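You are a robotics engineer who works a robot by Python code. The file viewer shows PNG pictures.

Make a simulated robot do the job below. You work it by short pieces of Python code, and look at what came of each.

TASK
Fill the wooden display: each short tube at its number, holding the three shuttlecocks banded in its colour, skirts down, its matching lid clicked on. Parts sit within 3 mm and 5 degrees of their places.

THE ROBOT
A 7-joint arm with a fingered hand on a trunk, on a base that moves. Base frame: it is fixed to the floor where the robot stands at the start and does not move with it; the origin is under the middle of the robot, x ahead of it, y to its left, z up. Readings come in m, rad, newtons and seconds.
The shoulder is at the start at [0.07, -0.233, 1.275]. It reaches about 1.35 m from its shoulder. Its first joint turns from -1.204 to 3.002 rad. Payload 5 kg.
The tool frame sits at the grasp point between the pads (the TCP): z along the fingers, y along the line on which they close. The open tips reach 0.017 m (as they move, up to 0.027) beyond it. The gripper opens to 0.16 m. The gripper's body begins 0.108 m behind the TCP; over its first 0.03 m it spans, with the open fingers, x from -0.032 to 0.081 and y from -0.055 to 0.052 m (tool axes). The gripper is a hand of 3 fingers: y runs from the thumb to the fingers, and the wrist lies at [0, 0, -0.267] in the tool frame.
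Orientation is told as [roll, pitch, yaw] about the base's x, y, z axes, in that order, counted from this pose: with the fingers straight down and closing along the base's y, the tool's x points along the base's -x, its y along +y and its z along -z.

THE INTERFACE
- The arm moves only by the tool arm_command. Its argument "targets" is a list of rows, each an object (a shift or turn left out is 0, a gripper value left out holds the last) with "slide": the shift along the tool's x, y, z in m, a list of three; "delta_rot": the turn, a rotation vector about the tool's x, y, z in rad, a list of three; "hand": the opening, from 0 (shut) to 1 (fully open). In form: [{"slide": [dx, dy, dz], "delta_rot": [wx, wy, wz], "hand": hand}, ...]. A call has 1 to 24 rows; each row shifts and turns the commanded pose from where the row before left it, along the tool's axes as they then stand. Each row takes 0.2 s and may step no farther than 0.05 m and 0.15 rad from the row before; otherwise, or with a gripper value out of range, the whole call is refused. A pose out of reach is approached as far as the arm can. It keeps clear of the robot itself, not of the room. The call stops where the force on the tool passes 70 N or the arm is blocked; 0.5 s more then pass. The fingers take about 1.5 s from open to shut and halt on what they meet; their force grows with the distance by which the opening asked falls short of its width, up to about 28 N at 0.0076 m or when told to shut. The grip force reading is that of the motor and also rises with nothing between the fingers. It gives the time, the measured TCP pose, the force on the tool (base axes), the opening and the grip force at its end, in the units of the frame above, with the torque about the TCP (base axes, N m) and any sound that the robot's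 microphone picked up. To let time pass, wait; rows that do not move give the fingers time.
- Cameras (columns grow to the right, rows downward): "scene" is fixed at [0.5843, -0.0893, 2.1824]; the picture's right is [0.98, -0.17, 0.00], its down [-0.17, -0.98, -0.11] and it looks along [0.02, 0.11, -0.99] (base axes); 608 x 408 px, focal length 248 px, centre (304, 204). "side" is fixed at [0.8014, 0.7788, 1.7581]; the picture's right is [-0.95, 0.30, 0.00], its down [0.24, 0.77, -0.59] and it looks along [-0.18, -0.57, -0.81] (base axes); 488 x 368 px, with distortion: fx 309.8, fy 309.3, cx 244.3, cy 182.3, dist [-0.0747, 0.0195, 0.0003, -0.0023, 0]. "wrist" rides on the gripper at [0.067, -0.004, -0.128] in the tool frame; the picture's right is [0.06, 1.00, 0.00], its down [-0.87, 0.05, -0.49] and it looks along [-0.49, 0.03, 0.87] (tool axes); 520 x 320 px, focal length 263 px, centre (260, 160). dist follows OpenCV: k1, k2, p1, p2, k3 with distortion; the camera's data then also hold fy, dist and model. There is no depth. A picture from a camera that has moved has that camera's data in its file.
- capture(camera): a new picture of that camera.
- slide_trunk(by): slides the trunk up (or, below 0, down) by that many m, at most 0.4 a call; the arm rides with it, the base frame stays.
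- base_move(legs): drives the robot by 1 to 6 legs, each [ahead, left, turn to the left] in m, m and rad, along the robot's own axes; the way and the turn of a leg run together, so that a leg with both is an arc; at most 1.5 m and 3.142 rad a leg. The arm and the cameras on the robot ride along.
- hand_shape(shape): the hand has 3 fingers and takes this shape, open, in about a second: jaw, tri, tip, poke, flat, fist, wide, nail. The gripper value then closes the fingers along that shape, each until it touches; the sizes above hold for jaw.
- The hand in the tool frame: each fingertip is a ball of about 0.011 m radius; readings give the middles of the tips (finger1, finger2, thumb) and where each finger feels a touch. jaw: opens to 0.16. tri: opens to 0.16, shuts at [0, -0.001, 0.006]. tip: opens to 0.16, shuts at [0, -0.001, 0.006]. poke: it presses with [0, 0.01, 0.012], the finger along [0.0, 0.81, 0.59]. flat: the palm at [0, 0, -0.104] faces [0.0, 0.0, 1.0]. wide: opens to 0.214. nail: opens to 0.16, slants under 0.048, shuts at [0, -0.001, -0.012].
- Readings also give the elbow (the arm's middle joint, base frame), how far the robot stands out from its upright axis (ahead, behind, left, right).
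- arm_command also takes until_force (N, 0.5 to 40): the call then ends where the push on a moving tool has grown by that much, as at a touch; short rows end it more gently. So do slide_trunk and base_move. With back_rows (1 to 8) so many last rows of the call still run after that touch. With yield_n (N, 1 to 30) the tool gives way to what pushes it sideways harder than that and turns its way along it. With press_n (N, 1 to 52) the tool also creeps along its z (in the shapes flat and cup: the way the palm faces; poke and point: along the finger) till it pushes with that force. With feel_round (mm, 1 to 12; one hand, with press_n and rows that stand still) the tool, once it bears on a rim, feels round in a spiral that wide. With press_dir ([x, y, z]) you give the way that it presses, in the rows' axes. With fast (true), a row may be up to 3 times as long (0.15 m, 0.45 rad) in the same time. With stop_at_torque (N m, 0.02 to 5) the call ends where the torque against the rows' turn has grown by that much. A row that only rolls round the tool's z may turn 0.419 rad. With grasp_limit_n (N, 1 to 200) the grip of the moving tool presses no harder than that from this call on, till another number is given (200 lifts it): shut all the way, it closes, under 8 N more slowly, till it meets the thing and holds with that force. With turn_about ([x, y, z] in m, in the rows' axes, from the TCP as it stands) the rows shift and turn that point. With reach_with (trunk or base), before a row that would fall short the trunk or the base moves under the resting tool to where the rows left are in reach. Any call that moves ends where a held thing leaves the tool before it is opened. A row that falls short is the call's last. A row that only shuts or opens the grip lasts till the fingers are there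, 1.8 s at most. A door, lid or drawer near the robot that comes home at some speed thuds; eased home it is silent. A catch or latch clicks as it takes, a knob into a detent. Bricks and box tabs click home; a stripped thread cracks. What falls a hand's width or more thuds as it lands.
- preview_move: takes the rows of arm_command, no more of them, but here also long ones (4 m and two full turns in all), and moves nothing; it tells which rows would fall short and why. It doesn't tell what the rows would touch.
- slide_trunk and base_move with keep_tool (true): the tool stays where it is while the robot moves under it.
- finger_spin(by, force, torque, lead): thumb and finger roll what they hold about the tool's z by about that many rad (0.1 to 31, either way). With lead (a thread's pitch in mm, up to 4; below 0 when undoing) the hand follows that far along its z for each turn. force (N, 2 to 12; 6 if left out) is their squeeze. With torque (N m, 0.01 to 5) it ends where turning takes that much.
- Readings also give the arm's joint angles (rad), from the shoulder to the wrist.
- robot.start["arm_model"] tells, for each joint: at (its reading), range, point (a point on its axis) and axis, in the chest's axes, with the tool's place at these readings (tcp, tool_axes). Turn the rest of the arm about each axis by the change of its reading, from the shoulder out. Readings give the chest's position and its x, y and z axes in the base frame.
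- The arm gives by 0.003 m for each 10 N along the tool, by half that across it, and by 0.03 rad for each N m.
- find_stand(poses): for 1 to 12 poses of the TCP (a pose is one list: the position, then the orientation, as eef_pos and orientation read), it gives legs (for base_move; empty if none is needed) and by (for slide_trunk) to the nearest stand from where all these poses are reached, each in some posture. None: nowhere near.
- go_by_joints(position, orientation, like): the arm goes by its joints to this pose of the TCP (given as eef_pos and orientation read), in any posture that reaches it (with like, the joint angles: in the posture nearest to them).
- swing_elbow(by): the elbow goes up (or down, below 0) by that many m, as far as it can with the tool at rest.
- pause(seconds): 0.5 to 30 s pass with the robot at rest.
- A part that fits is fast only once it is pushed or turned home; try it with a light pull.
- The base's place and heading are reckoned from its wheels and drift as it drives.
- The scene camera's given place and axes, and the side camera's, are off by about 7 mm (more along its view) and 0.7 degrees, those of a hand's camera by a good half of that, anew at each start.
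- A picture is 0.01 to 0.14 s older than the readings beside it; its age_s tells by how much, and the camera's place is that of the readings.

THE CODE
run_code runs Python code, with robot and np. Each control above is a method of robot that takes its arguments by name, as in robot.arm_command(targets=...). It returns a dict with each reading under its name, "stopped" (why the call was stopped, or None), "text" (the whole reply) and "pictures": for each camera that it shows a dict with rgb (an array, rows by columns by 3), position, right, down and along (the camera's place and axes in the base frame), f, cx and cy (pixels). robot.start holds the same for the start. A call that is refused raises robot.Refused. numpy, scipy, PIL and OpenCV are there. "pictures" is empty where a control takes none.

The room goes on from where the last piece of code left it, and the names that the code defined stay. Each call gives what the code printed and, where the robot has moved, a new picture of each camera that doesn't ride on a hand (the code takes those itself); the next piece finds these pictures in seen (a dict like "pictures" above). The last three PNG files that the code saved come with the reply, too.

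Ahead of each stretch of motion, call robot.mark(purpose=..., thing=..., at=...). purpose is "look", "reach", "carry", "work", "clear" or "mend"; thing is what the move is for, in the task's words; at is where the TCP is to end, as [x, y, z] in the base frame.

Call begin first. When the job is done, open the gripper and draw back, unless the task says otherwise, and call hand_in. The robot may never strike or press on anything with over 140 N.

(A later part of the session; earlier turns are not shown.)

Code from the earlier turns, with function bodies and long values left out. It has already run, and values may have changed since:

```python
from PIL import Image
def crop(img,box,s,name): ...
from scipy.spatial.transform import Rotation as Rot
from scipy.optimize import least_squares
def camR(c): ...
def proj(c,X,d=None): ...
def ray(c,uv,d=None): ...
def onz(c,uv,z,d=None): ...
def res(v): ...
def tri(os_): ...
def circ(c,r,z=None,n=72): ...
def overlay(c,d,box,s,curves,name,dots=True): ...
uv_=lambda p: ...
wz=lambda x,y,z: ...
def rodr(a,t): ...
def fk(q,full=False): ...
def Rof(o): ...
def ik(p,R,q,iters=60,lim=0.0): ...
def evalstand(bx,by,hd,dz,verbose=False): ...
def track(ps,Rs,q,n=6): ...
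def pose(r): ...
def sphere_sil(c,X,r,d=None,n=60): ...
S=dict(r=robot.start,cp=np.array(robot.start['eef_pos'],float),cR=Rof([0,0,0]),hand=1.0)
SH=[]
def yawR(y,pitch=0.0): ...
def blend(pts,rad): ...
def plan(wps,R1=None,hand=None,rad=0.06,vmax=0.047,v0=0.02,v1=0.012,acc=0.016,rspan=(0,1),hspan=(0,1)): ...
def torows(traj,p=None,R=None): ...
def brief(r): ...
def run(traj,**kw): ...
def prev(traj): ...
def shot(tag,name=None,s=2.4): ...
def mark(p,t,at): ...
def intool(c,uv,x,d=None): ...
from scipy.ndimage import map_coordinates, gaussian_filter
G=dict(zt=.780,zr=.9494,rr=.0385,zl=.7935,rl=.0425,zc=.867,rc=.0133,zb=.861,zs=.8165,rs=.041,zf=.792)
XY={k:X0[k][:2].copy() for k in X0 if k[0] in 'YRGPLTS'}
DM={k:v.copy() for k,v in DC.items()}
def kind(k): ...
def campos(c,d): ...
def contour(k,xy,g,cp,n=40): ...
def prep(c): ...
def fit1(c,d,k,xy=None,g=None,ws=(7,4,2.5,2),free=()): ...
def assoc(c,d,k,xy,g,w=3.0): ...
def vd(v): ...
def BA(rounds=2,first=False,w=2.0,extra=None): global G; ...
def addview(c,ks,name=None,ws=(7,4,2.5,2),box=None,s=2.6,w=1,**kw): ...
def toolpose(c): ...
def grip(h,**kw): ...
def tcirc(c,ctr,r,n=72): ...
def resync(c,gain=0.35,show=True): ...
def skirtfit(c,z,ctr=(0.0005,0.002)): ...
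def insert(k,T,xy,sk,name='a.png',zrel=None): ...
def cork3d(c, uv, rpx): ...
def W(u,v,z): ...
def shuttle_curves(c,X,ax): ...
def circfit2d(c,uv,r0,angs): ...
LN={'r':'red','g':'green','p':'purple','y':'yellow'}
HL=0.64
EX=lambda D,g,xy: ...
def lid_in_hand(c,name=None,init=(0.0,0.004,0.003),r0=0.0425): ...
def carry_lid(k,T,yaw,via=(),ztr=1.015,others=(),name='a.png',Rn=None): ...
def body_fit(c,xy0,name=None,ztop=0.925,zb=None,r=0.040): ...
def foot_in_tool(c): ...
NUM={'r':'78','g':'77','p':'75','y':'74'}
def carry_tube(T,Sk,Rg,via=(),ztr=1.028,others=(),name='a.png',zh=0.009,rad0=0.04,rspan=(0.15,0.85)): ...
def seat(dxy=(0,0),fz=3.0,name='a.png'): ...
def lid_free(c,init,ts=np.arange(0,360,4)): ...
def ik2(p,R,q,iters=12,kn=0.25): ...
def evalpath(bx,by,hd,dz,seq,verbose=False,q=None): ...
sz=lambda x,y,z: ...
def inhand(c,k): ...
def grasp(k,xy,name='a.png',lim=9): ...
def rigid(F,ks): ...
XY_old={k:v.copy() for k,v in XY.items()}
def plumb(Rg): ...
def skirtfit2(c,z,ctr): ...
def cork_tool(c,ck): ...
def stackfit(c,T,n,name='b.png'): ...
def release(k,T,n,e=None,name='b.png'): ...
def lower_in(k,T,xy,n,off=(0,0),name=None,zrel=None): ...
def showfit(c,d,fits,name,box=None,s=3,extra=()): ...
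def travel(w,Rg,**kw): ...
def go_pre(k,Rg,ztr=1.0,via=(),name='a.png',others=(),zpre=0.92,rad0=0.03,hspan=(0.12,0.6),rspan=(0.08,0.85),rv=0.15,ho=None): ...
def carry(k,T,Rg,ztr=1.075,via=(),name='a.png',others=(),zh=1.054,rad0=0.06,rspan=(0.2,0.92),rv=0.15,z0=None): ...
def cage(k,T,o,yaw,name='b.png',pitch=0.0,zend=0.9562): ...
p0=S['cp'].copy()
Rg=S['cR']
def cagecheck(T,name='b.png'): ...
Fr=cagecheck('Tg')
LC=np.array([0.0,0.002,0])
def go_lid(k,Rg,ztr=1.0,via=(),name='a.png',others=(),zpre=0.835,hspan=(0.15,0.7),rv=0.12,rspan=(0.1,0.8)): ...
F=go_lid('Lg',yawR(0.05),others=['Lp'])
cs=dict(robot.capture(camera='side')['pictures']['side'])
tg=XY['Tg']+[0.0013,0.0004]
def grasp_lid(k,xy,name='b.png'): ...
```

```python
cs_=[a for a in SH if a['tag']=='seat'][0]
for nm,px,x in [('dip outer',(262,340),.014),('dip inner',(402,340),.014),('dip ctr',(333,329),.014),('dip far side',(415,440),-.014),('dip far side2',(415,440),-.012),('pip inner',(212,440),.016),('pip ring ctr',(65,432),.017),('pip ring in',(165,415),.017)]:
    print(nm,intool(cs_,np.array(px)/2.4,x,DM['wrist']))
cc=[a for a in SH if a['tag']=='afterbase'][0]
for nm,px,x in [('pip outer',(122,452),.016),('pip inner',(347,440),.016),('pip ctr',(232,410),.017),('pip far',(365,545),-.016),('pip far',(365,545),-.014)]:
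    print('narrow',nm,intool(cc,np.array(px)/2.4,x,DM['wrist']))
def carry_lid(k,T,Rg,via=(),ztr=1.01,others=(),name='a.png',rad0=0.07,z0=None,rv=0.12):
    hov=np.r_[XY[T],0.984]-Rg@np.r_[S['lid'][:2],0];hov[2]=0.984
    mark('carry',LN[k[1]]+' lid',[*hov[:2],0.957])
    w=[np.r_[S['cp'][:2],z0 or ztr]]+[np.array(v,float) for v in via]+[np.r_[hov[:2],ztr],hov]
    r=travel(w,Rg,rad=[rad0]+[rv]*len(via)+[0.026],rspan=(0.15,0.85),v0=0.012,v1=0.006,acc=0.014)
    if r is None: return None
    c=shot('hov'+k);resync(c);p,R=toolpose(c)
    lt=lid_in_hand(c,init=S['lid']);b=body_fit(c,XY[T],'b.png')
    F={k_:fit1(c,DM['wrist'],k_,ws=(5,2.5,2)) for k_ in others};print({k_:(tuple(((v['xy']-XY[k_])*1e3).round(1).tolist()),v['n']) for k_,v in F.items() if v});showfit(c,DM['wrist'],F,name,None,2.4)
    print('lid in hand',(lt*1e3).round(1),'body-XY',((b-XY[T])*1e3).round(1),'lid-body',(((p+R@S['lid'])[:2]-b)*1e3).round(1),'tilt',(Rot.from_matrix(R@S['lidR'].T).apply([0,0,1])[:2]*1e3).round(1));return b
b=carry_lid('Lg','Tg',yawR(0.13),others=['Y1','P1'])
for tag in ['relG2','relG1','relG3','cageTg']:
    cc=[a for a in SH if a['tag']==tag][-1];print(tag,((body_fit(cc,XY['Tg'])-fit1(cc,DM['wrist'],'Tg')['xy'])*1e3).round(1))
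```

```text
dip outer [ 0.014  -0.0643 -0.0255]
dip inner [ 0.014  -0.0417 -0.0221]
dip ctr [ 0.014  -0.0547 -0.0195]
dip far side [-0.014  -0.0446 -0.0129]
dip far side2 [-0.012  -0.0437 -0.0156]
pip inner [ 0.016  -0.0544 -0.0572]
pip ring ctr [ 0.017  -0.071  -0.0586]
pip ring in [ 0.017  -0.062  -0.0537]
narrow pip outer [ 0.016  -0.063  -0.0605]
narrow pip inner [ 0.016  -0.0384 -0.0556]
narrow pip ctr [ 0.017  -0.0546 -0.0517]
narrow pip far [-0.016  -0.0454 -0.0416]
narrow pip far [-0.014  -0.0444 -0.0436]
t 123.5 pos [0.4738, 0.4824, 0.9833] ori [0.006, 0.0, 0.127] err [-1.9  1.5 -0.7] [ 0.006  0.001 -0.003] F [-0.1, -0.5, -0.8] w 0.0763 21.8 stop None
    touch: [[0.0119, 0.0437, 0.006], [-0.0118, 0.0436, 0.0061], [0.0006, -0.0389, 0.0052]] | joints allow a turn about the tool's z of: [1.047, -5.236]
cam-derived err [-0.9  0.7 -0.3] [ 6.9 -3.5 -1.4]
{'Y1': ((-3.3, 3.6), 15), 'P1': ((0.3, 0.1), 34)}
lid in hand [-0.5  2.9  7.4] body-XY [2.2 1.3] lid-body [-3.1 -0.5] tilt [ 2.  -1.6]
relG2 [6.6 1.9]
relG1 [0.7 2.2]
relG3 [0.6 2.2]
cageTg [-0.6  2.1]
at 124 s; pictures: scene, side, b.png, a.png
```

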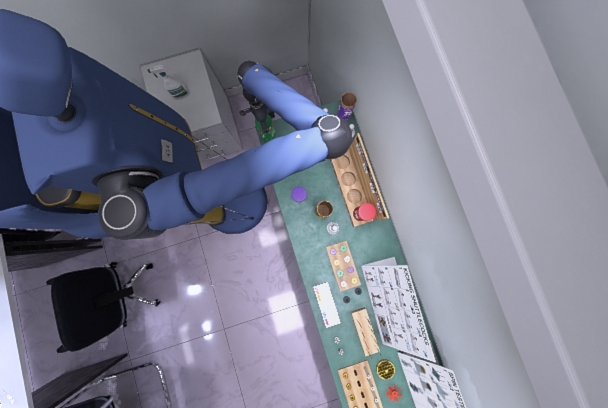

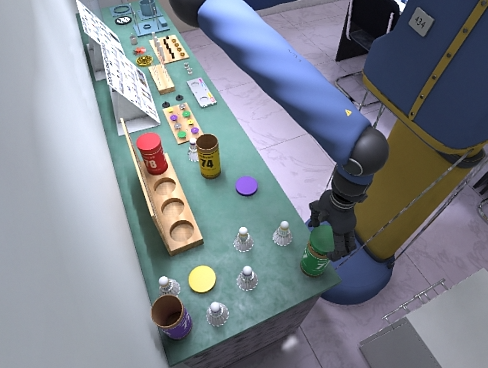

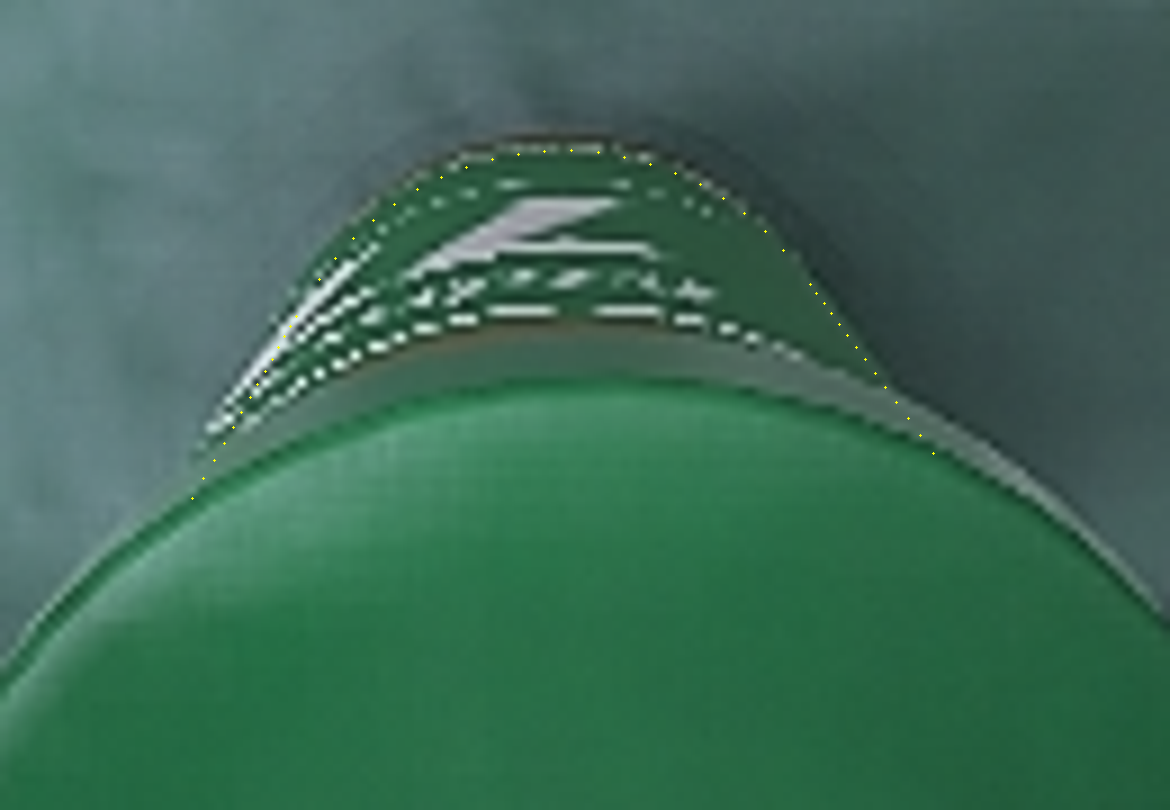

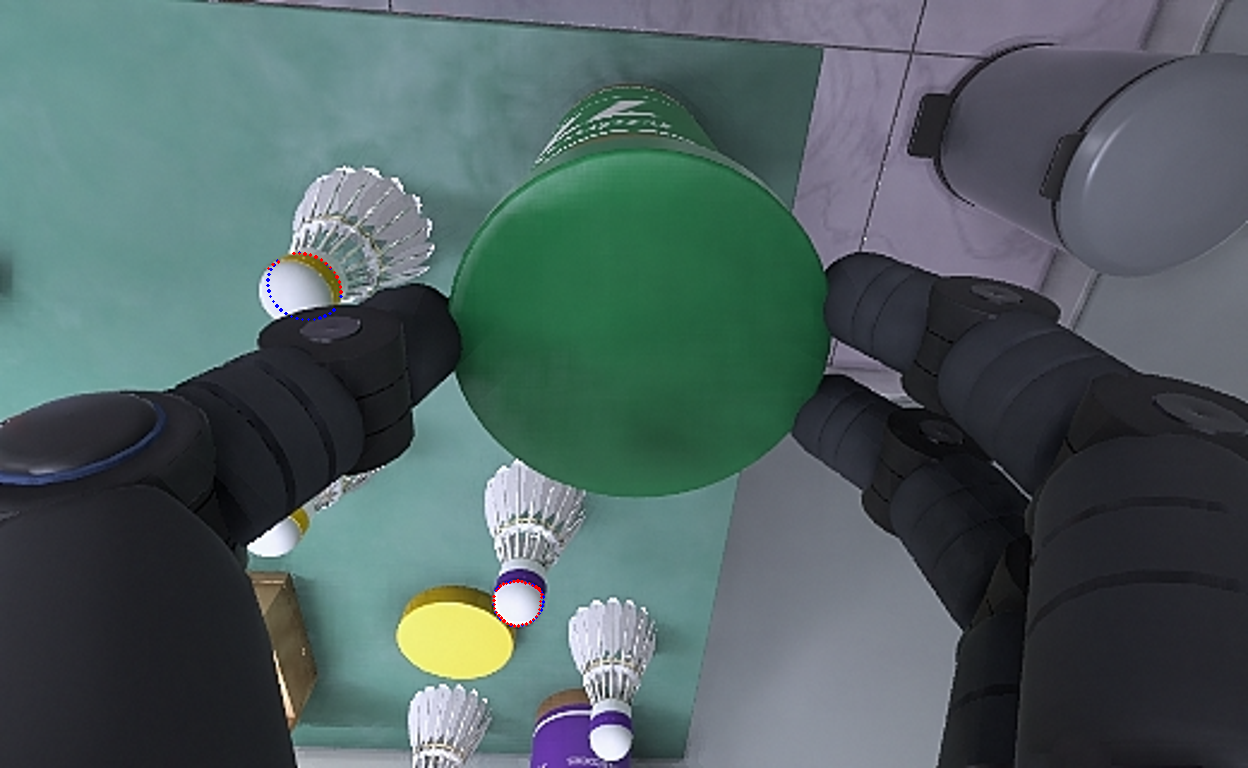

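```python
def outline(c,xy,name,box=(205,22,320,85),s=10):
    cp=campos(c,DM['wrist']);v=cp[:2]-xy;a0=np.arctan2(v[1],v[0]);h=np.arccos(0.04/np.linalg.norm(v));zs=np.linspace(G['zt'],0.93,30)
    cv=[(circ(np.r_[xy,G['zt']],0.040),'yellow'),(circ(np.r_[xy,0.9295],0.040),'cyan')]+[(np.c_[np.tile(xy+0.04*np.array([np.cos(a0+s_*h),np.sin(a0+s_*h)]),(30,1)),zs],'red') for s_ in (-1,1)]
    cg=dict(c);cg['rgb']=np.clip(c['rgb']*1.4,0,255).astype(np.uint8);overlay(cg,DM['wrist'],box,s,cv,name)
cc=[a for a in SH if a['tag']=='relG3'][-1];outline(cc,fit1(cc,DM['wrist'],'Tg')['xy'],'a.png')
outline(SH[-1],XY['Tg'],'b.png');p,R=toolpose(SH[-1]);print('lid-XY',(((p+R@S['lid'])[:2]-XY['Tg'])*1e3).round(1))
```

```text
lid-XY [-0.9  0.8]
at 124 s; pictures: a.png, b.png
```

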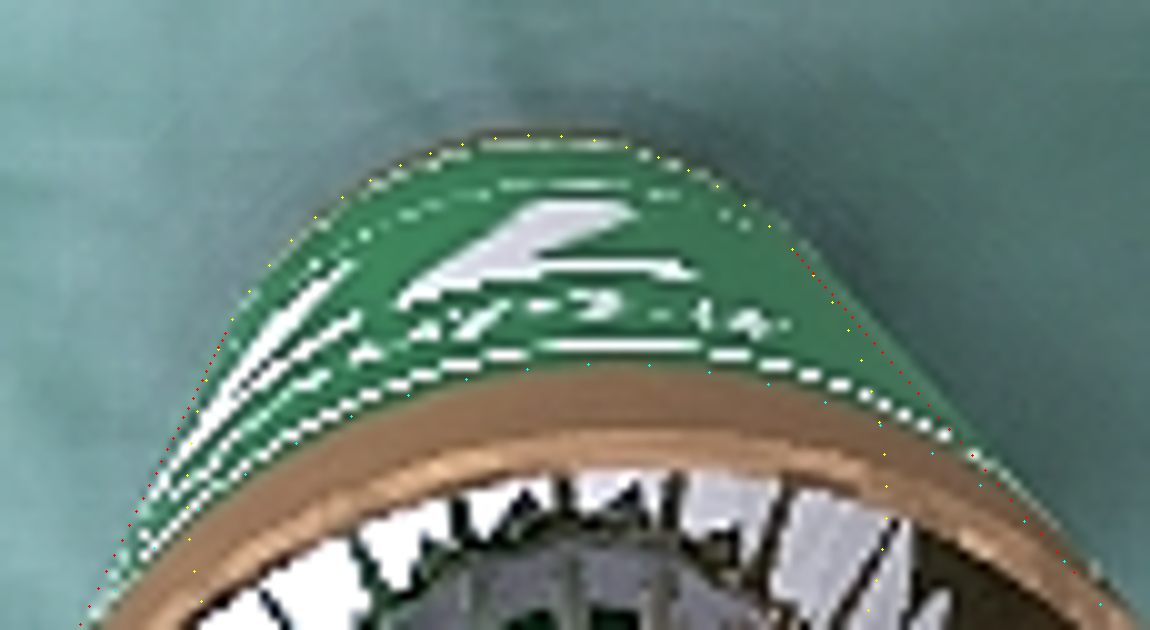

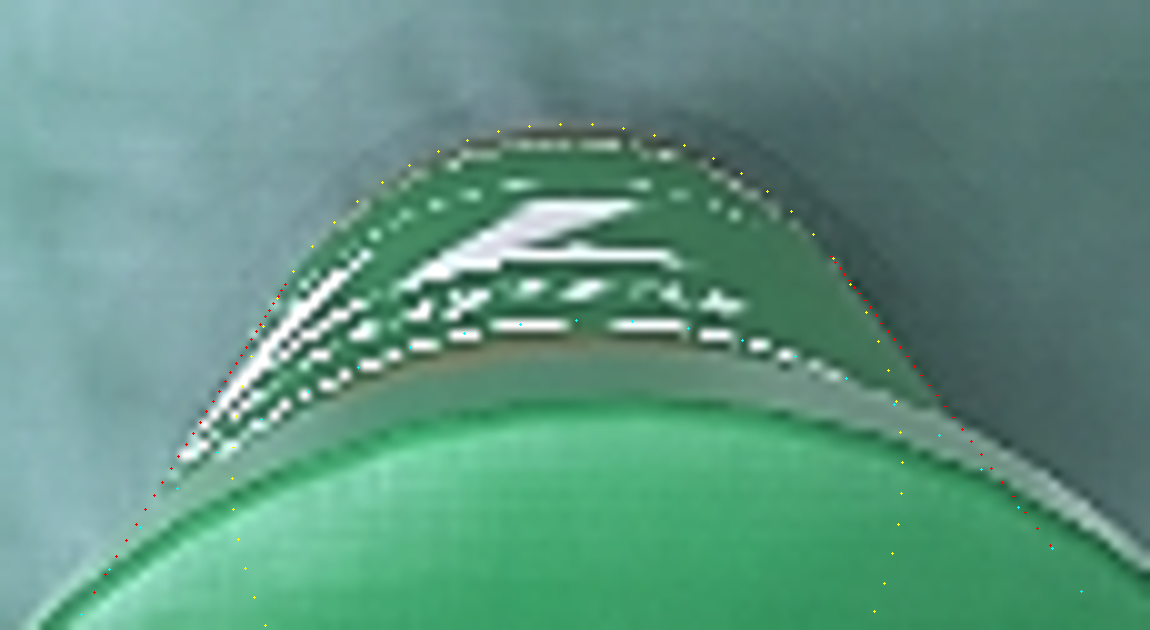

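```python
resync(SH[-1],gain=1.0);XY['Tg']=XY['Tg']+[0.0012,-0.0006]
Rg=S['cR'];p0=S['cp'].copy();q=p0+[0.0024,-0.0013,0]
mark('work','green lid',[*q[:2],0.957])
r=run([(np.r_[q[:2],z],Rg,None) for z in (0.977,0.9725)])
c=shot('nearLg');resync(c,gain=1.0);outline(c,XY['Tg'],'b.png');p,R=toolpose(c);print(p,'lid-XY',(((p+R@S['lid'])[:2]-XY['Tg'])*1e3).round(1))
```

```text
cam-derived err [-0.6  0.5 -0.2] [ 6.9 -3.5 -1.4]
t 124.2 pos [0.4754, 0.4788, 0.9725] ori [0.006, 0.002, 0.127] err [-1.8 -1.5  0. ] [ 0.006  0.003 -0.003] F [-0.3, 1.0, -0.5] w 0.0763 22.1 stop None
    touch: [[0.0121, 0.0443, 0.0058], [-0.0115, 0.0435, 0.0061], [-0.0003, -0.0389, 0.0052]] | joints allow a turn about the tool's z of: [1.047, -5.236]
cam-derived err [-0.8 -2.   1. ] [ 6.6 -1.4 -2.2]
[0.47633061 0.47834238 0.9734809 ] lid-XY [-0.5 -1.9]
at 124 s; pictures: scene, side, b.png
```

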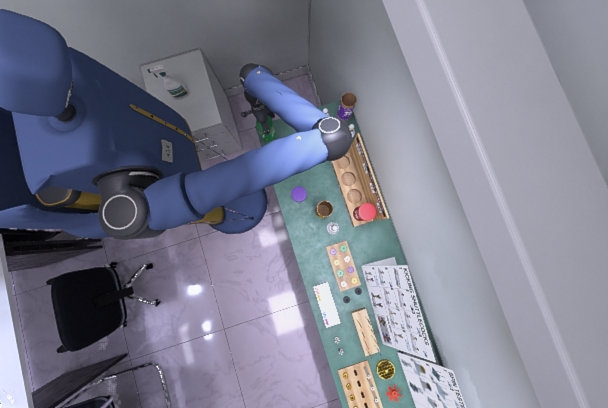

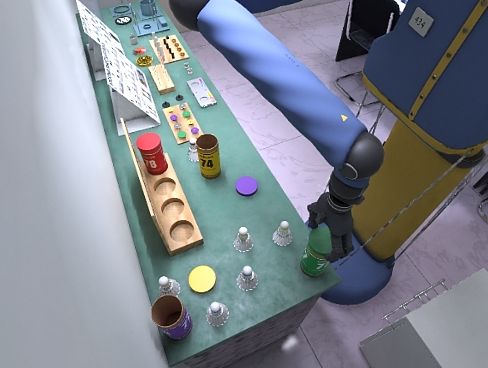

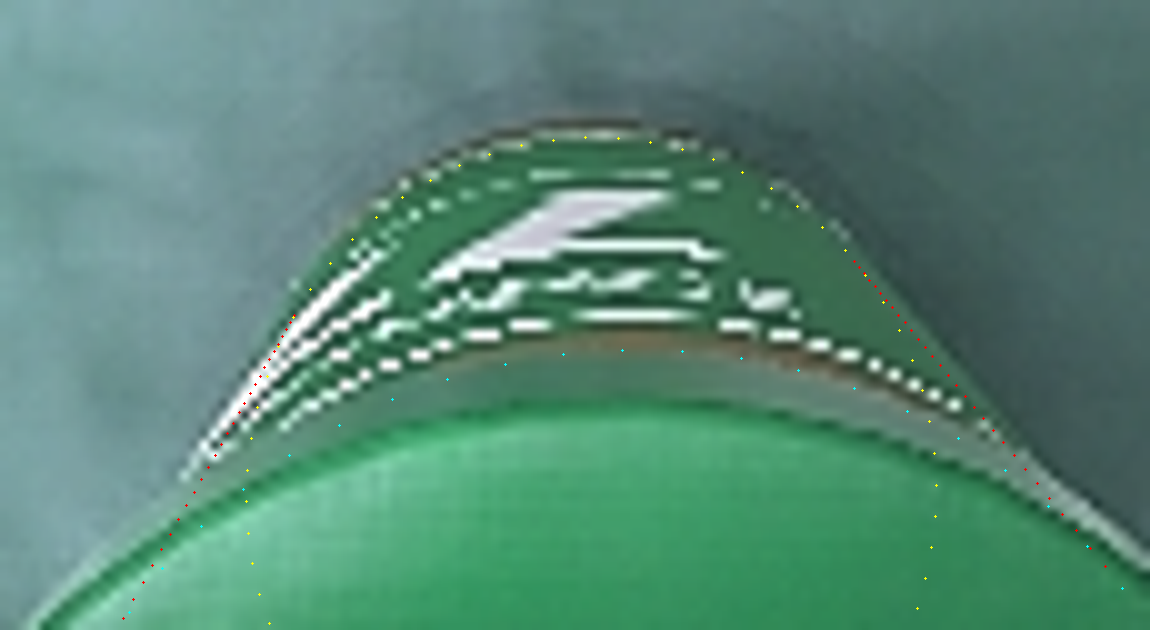

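```python
def push_lid(k,T,dxy,name='a.png'):
    Rg=S['cR'];p0=S['cp'].copy();q=p0[:2]+dxy
    mark('work',LN[k[1]]+' lid',[*q,0.957])
    zs=[z for z in (0.978,0.974,0.971,0.9685,0.966,0.9635,0.961,0.959,0.957,0.955,0.953,0.951) if z<p0[2]-0.0015]
    r=run([(np.r_[q,z],Rg,None) for z in zs],until_force=8);snap='snap' in r['text']
    c=shot('on'+k,name);p,R=toolpose(c);S['cp']=p.copy();S['cR']=Rg;print(p,'snap',snap,r['ft_torque'],'lid',(lid_in_hand(c,init=S['lid'])*1e3).round(1));return snap
snap=push_lid('Lg','Tg',np.array([-0.0006,0.001]))
```

```text
t 125.6 pos [0.4747, 0.4813, 0.9691] ori [0.006, -0.002, 0.128] err [-1.   2.  18.1] [ 0.006 -0.001 -0.002] F [1.2, 0.9, -0.8] w 0.0763 22.4 stop stopped in row 4: the force on the tool changed by as much as was asked; the commanded pose now lies on the row's line, as far along as the tool got
    touch: [[0.0126, 0.044, 0.0062], [-0.0117, 0.044, 0.0058], [0.0002, -0.0396, 0.005]] | joints allow a turn about the tool's z of: [1.047, -5.236] | stopped in row 4: the force on the tool changed by as much as was asked; the commanded pose now lies on the row's line, as far along as the tool got
[0.47629966 0.47992414 0.96800896] snap False [0.01, -0.01, -0.04] lid [-0.7  2.6  7.4]
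at 126 s; pictures: scene, side, a.png
```

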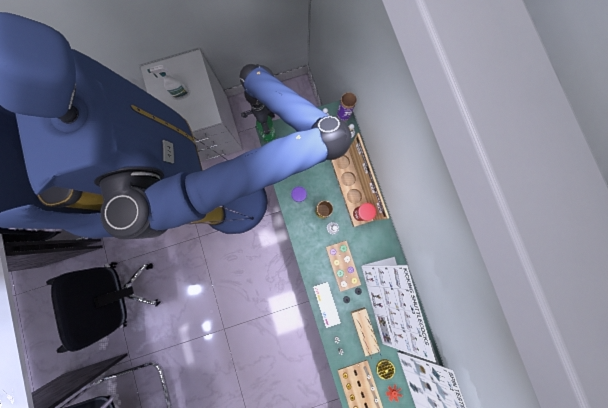

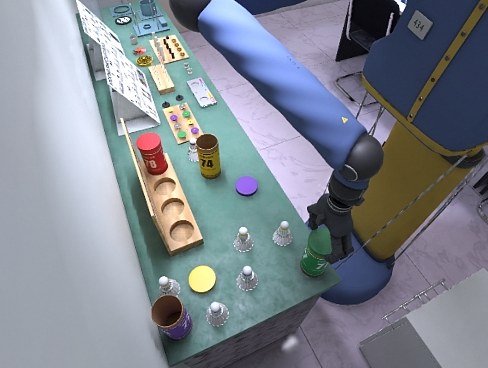

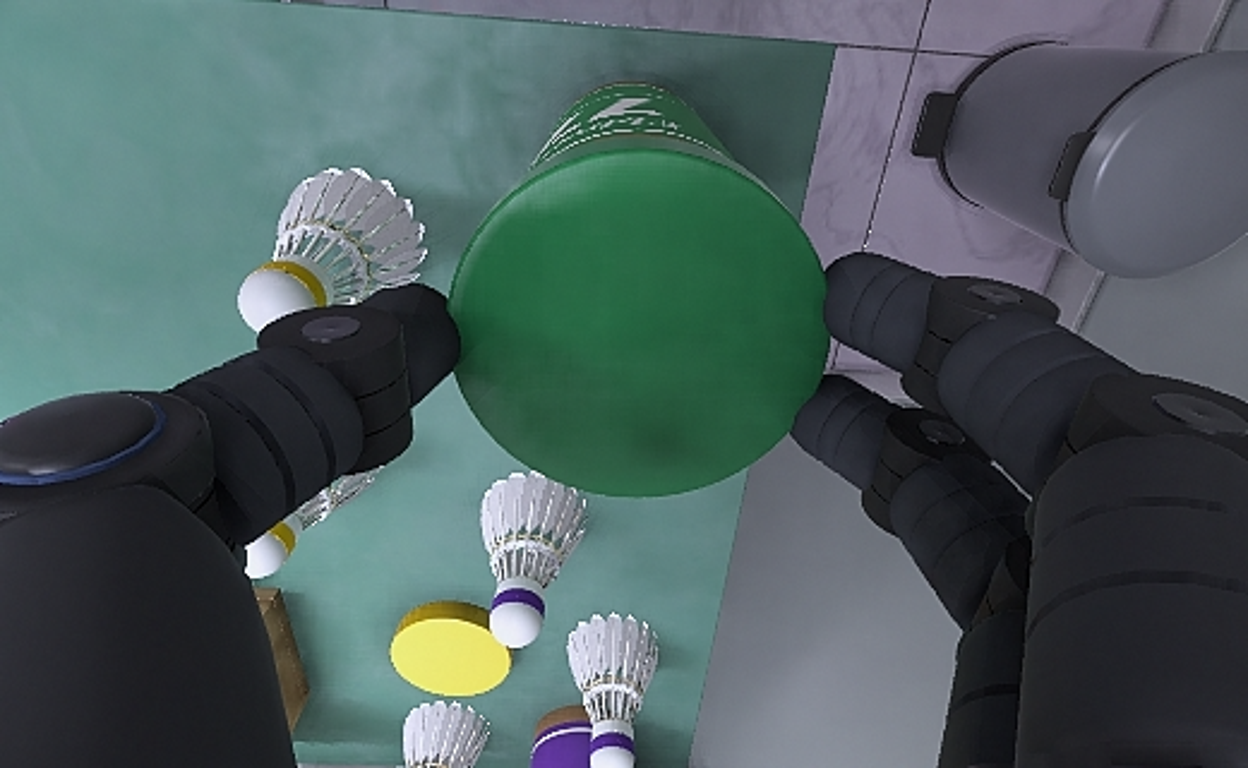

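```python
c=SH[-1];p,R=toolpose(c);lidxy=(p+R@S['lid'])[:2]
outline(c,lidxy,'a.png')
cr=[a for a in SH if a['tag']=='pressLr'][0];pr_,Rr=toolpose(cr);outline(cr,(pr_+Rr@np.array([-0.0006,0.0037,0.005]))[:2],'b.png')
cs=dict(seen['side']);crop(cs['rgb'],(295,205,365,285),13,'c.png')
print(lidxy,XY['Tg'])
```

```text
[0.47446246 0.48259684] [0.47502156 0.48290994]
at 126 s; pictures: a.png, b.png, c.png
```

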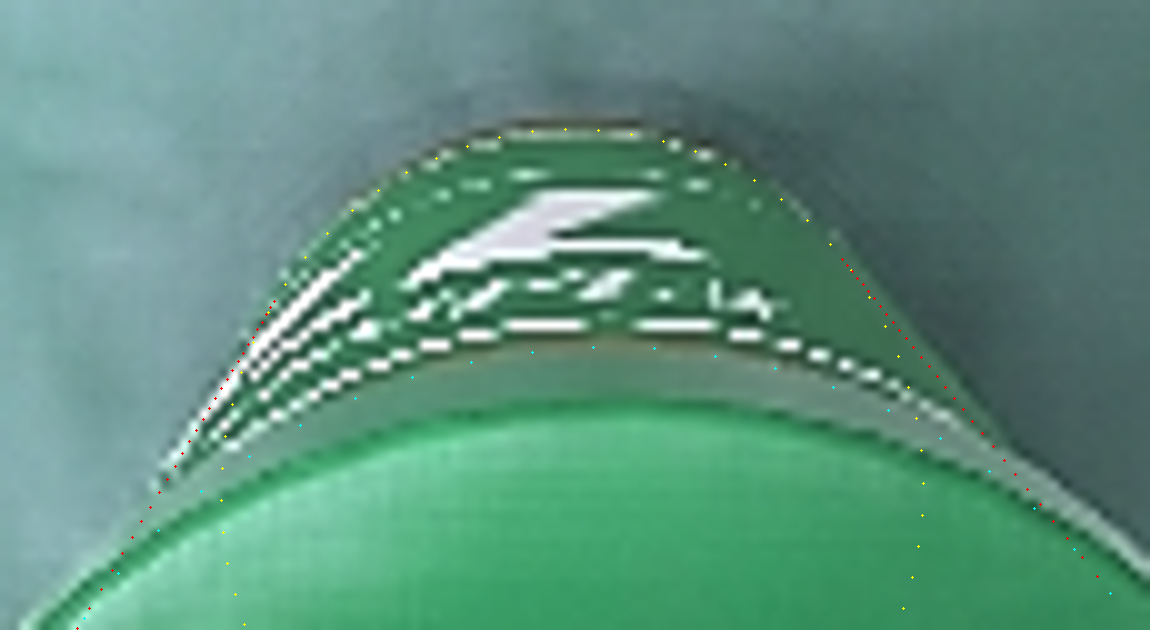

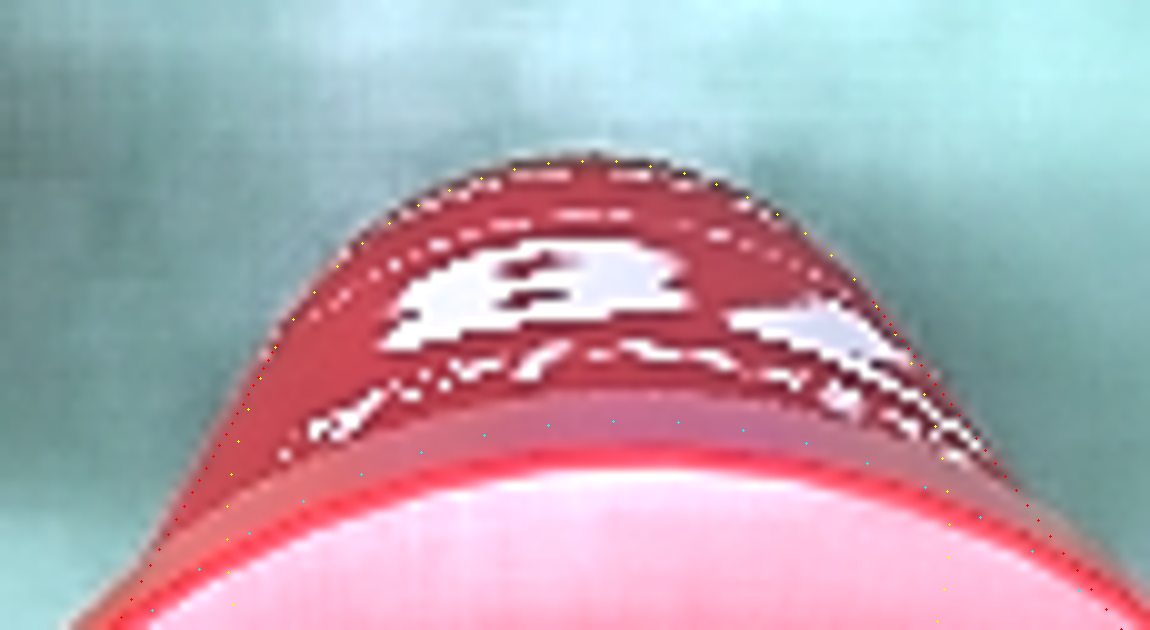

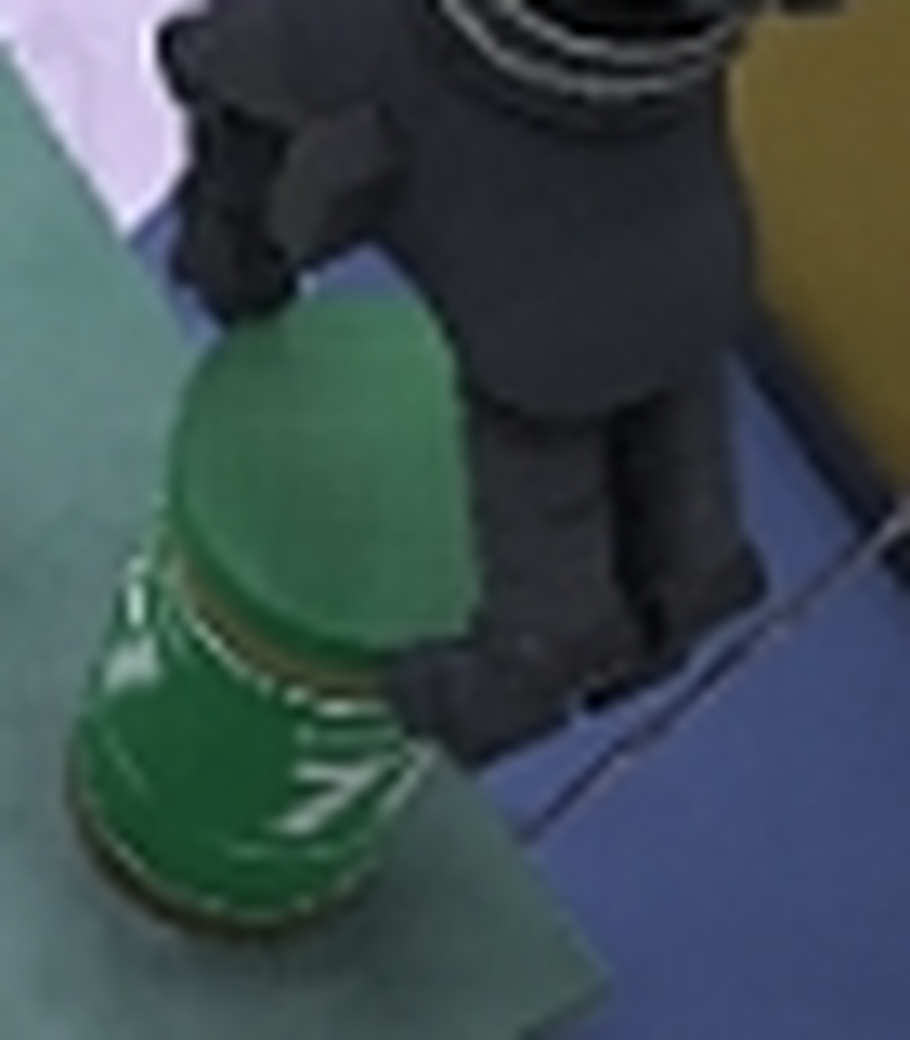

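```python
p0=S['cp'].copy();Rg=S['cR'];q=p0[:2]+[-0.0011,0.0008]
mark('mend','green lid',[*q,0.957])
tr=[(np.r_[(p0[:2]+q)/2,p0[2]+0.0015],Rg,None),(np.r_[q,p0[2]+0.0015],Rg,None)]+[(np.r_[q,z],Rg,None) for z in (0.968,0.966,0.964,0.962,0.960,0.958,0.956,0.954,0.952)]
r=run(tr,until_force=5);snap='snap' in r['text']
c=shot('onLg2');p,R=toolpose(c);S['cp']=p.copy();S['cR']=Rg;print(p,snap,r['ft_torque']);outline(c,(p+R@S['lid'])[:2],'a.png')
```

```text
t 128.3 pos [0.4739, 0.4826, 0.9587] ori [0.005, -0.002, 0.126] err [-1.3  1.9  6.7] [ 0.005 -0.001 -0.004] F [-0.1, -1.4, 0.5] w 0.0763 22.6 stop stopped in row 11: the force on the tool changed by as much as was asked; the commanded pose now lies on the row's line, as far along as the tool got
    touch: [[0.0112, 0.0441, 0.0061], [-0.0119, 0.0439, 0.0062], [0.0008, -0.0386, 0.0053]] | joints allow a turn about the tool's z of: [1.047, -5.236] | heard: snap | stopped in row 11: the force on the tool changed by as much as was asked; the commanded pose now lies on the row's line, as far along as the tool got
[0.47434142 0.48164223 0.95933827] True [-0.04, -0.01, 0.01]
at 128 s; pictures: scene, side, a.png
```

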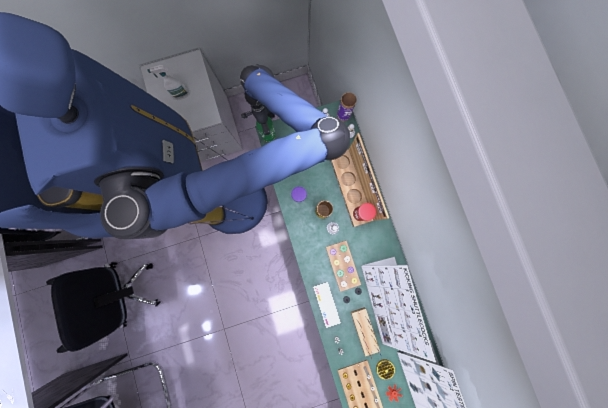

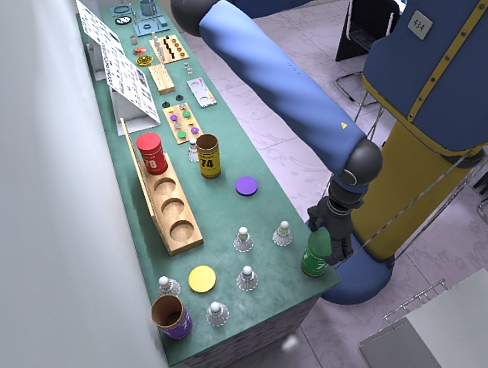

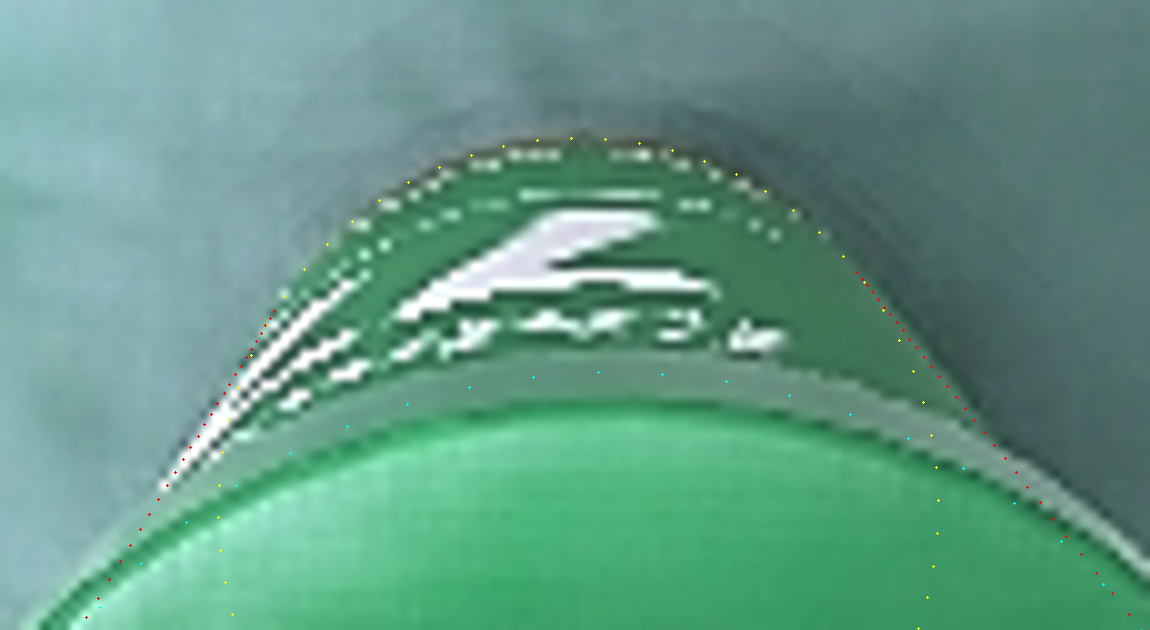

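```python
def press_and_lift(k,T):
    mark('work',LN[k[1]]+' lid',S['cp'])
    r=robot.arm_command(targets=[{'slide':[0,0,0]}]*4,press_n=10);S['r']=r;brief(r)
    c=shot('press'+k);p,R=toolpose(c);print('pressed z',p[2].round(4));S['cp']=p-[0,0,0.003];ht=p[2]-G['zt']
    # tube stands plumb on the table here: foot in tool frame
    S['foot']=R.T@(np.r_[(p+R@S['lid'])[:2],G['zt']]-p);print('foot',(S['foot']*1e3).round(1))
    p0=S['cp'].copy();r=run([(p0+[0,0,dz],S['cR'],None) for dz in (0.005,0.013,0.024)])
    c2=shot('lift'+T);resync(c2)
    a=np.hstack([c['rgb'][15:115,195:335],c2['rgb'][15:115,195:335]]);Image.fromarray(a).resize((1260,450),Image.BICUBIC).save('a.png')
press_and_lift('Lg','Tg')
```

```text
t 129.2 pos [0.4744, 0.4835, 0.9562] ori [0.007, -0.003, 0.125] err [ 0.1  1.9 -3.1] [ 0.007 -0.002 -0.005] F [1.4, 0.9, 11.8] w 0.0762 21.3 stop None
    mean force: [0.85, 1.29, 6.99] | touch: [[0.012, 0.0436, 0.006], [-0.012, 0.0439, 0.0066], [0.0001, -0.0403, 0.005]] | joints allow a turn about the tool's z of: [1.047, -5.236]
pressed z 0.957
foot [  2.5   1.4 176.4]
t 130.3 pos [0.4739, 0.4825, 0.978] ori [0.006, -0.001, 0.129] err [-0.4  0.2 -0. ] [ 0.006 -0.    -0.001] F [-0.3, -0.1, 0.0] w 0.0763 21.9 stop None
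    touch: [[0.0117, 0.0441, 0.0057], [-0.0119, 0.0435, 0.0061], [0.0008, -0.0398, 0.0048]] | joints allow a turn about the tool's z of: [1.047, -5.236]
cam-derived err [-0.7 -1.4 -1.6] [ 9.  -3.3 -2.1]
at 130 s; pictures: scene, side, a.png
```

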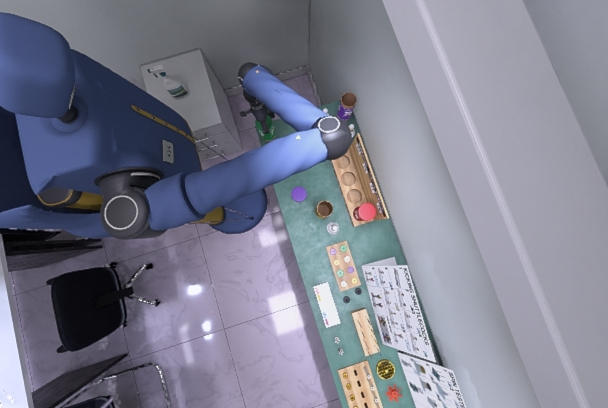

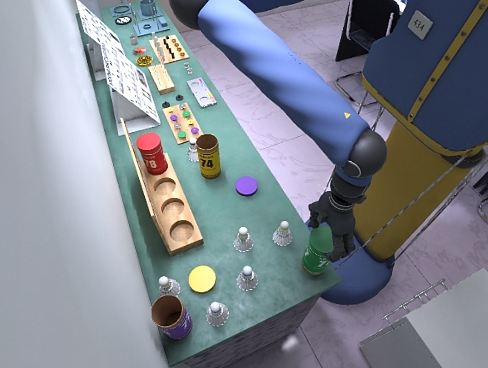

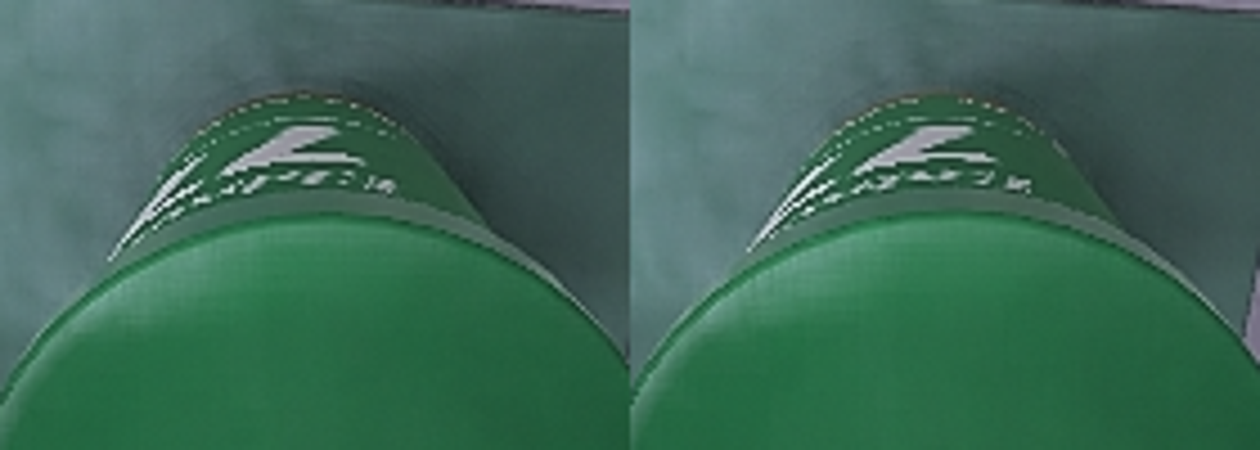

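```python
S['foot']=np.array([0.0024,0.0026,0.1764])
YS=0.131+0.46
def carry_tube(T,Sk,Rg,via=(),ztr=1.085,others=(),name='a.png',zh=0.009,rad0=0.04,rspan=(0.15,0.8),rv=0.1,zlast=None):
    hov=np.r_[XY[Sk],G['zs']+zh]-Rg@S['foot']
    mark('carry',LN[T[1]]+' tube '+NUM[T[1]],hov-[0,0,G['zs']+zh-G['zf']])
    w=[np.r_[S['cp'][:2],ztr]]+[np.array(v,float) for v in via]+[np.r_[hov[:2],zlast or hov[2]+0.035],hov]
    r=travel(w,Rg,rad=[rad0]+[rv]*len(via)+[0.03],rspan=rspan,v0=0.012,v1=0.005,acc=0.009,vmax=0.044)
    if r is None: return None
    return sockcheck(Sk,others,name)
def sockcheck(Sk,others,name='a.png'):
    c=shot('hov'+Sk);resync(c)
    F={k:fit1(c,DM['wrist'],k,ws=(4,2.5,2)) for k in others}
    print({k:(tuple(((v['xy']-XY[k])*1e3).round(1).tolist()),v['n']) for k,v in F.items() if v});showfit(c,DM['wrist'],F,name,None,2.4)
    p,R=toolpose(c);print('foot-socket',(((p+R@S['foot'])-np.r_[XY[Sk],G['zs']])*1e3).round(1),'lid-socket',(((p+R@S['lid'])[:2]-XY[Sk])*1e3).round(1),S['r']['elbow'])
    overlay(c,DM['wrist'],(205,15,320,85),10,[(circ(np.r_[XY[Sk],G['zs']],G['rs']),'cyan'),(circ(p+R@S['foot'],0.040),'yellow')],'b.png');return F
F=carry_tube('Tg','S3',yawR(YS),via=[W(0.79,0.04,1.085)],others=['S2','S1'],zlast=1.05)
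```

```text
t 135.5 pos [0.8866, 0.0472, 1.005] ori [0.001, 0.0, 0.59] err [-0.3  1.1  1.9] [ 0.001  0.001 -0.001] F [0.1, -0.5, -0.2] w 0.0762 21.9 stop None
    touch: [[0.0127, 0.0439, 0.0056], [-0.0122, 0.0444, 0.0063], [0.0002, -0.0403, 0.0045]] | joints allow a turn about the tool's z of: [2.618, -3.491]
cam-derived err [0.8 1.  0.6] [ 4.1 -1.8 -2.8]
{}
foot-socket [1.2 1.8 9.6] lid-socket [1.5 1.7] [0.6266, -0.229, 1.5691]
at 136 s; pictures: scene, side, a.png, b.png
```

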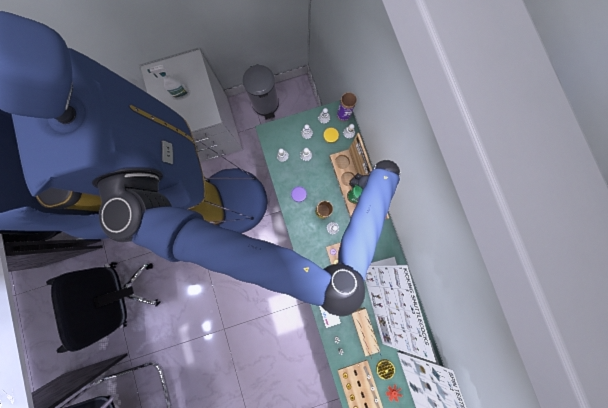

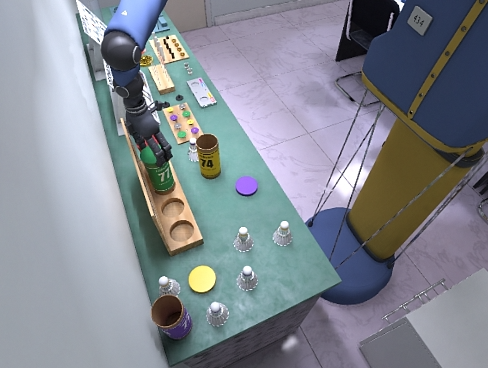

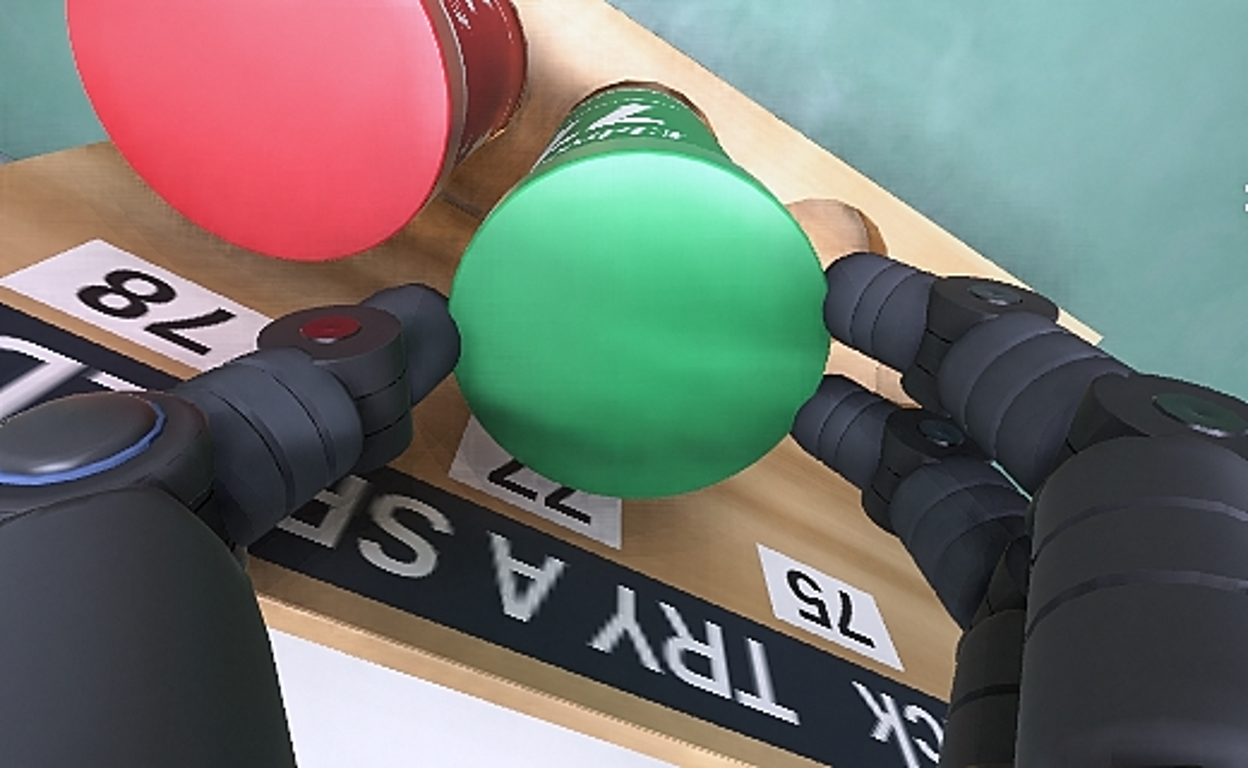

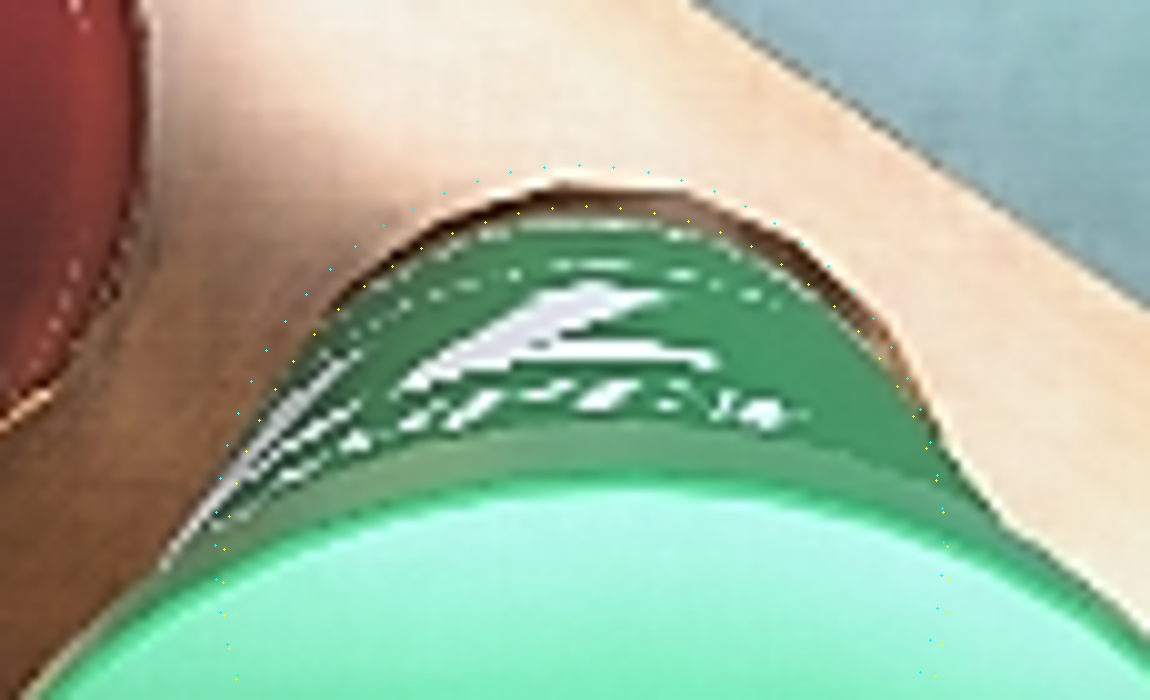

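```python
def sock_near(c,xy0,span=(-50,62)):
    prep(c);d=DM['wrist'];cp=campos(c,d);xy=xy0.copy()
    for w_ in (3.5,1.5):
        v=cp[:2]-xy;a0=np.arctan2(v[1],v[0]);A=a0-np.radians(np.arange(span[0],span[1],3.));N=np.c_[np.cos(A),np.sin(A),0*A]
        model=lambda xy:np.r_[xy,G['zs']]+G['rs']*N
        u=proj(c,model(xy),d);nr=proj(c,model(xy)+1e-3*N,d)-u;nr/=np.linalg.norm(nr,axis=1)[:,None]
        s=np.arange(-w_-1,w_+1.01,0.1);pts=u[:,None]+s[None,:,None]*nr[:,None]
        pr=map_coordinates(c['sm'][...,0],[pts[...,1]-.5,pts[...,0]-.5],order=3,mode='nearest');g=pr[:,15:-5]-pr[:,5:-15];j=g.argmax(1);e=u+s[10:-10][j][:,None]*nr
        xy=least_squares(lambda x:((proj(c,model(x*1e-3),d)-e)*nr).sum(1),xy*1e3,loss='soft_l1',f_scale=.3).x*1e-3
    return xy
c4=[a for a in SH if a['tag']=='hovS4'][0];print('S4 bias',((sock_near(c4,XY_old['S4'])-XY_old['S4']-[0.0005,-0.0003])*1e3).round(1))
c=SH[-1];s3=sock_near(c,XY['S3']);p,R=toolpose(c);print('S3',((s3-XY['S3'])*1e3).round(1),'foot-socket',(((p+R@S['foot'])[:2]-s3)*1e3).round(1))
g=dict(G);g['zl']=0.9625;g['zt']=0.950;Fl=fit1(c,DM['wrist'],'Lr',xy=XY['S4']+[0.0015,0.002],g=g,ws=(6,3,2));print('red lid',((Fl['xy']-XY['S4'])*1e3).round(1),Fl['n'])
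tip=(p+R@np.array([-0.0005,-0.0483,0.005]))[:2];print('thumb tip gap to red lid',(np.linalg.norm(tip-Fl['xy'])-0.0432-0.0105).round(4))
showfit(c,DM['wrist'],{'Lr':Fl},'a.png',(0,0,330,200),4,[(circ(np.r_[s3,G['zs']],G['rs']),'cyan')])
```

```text
S4 bias [-0.2 -0.4]
S3 [0.3 2.7] foot-socket [ 0.8 -0.9]
red lid [1.4 2.4] 16
thumb tip gap to red lid 0.0076
at 136 s; pictures: a.png
```

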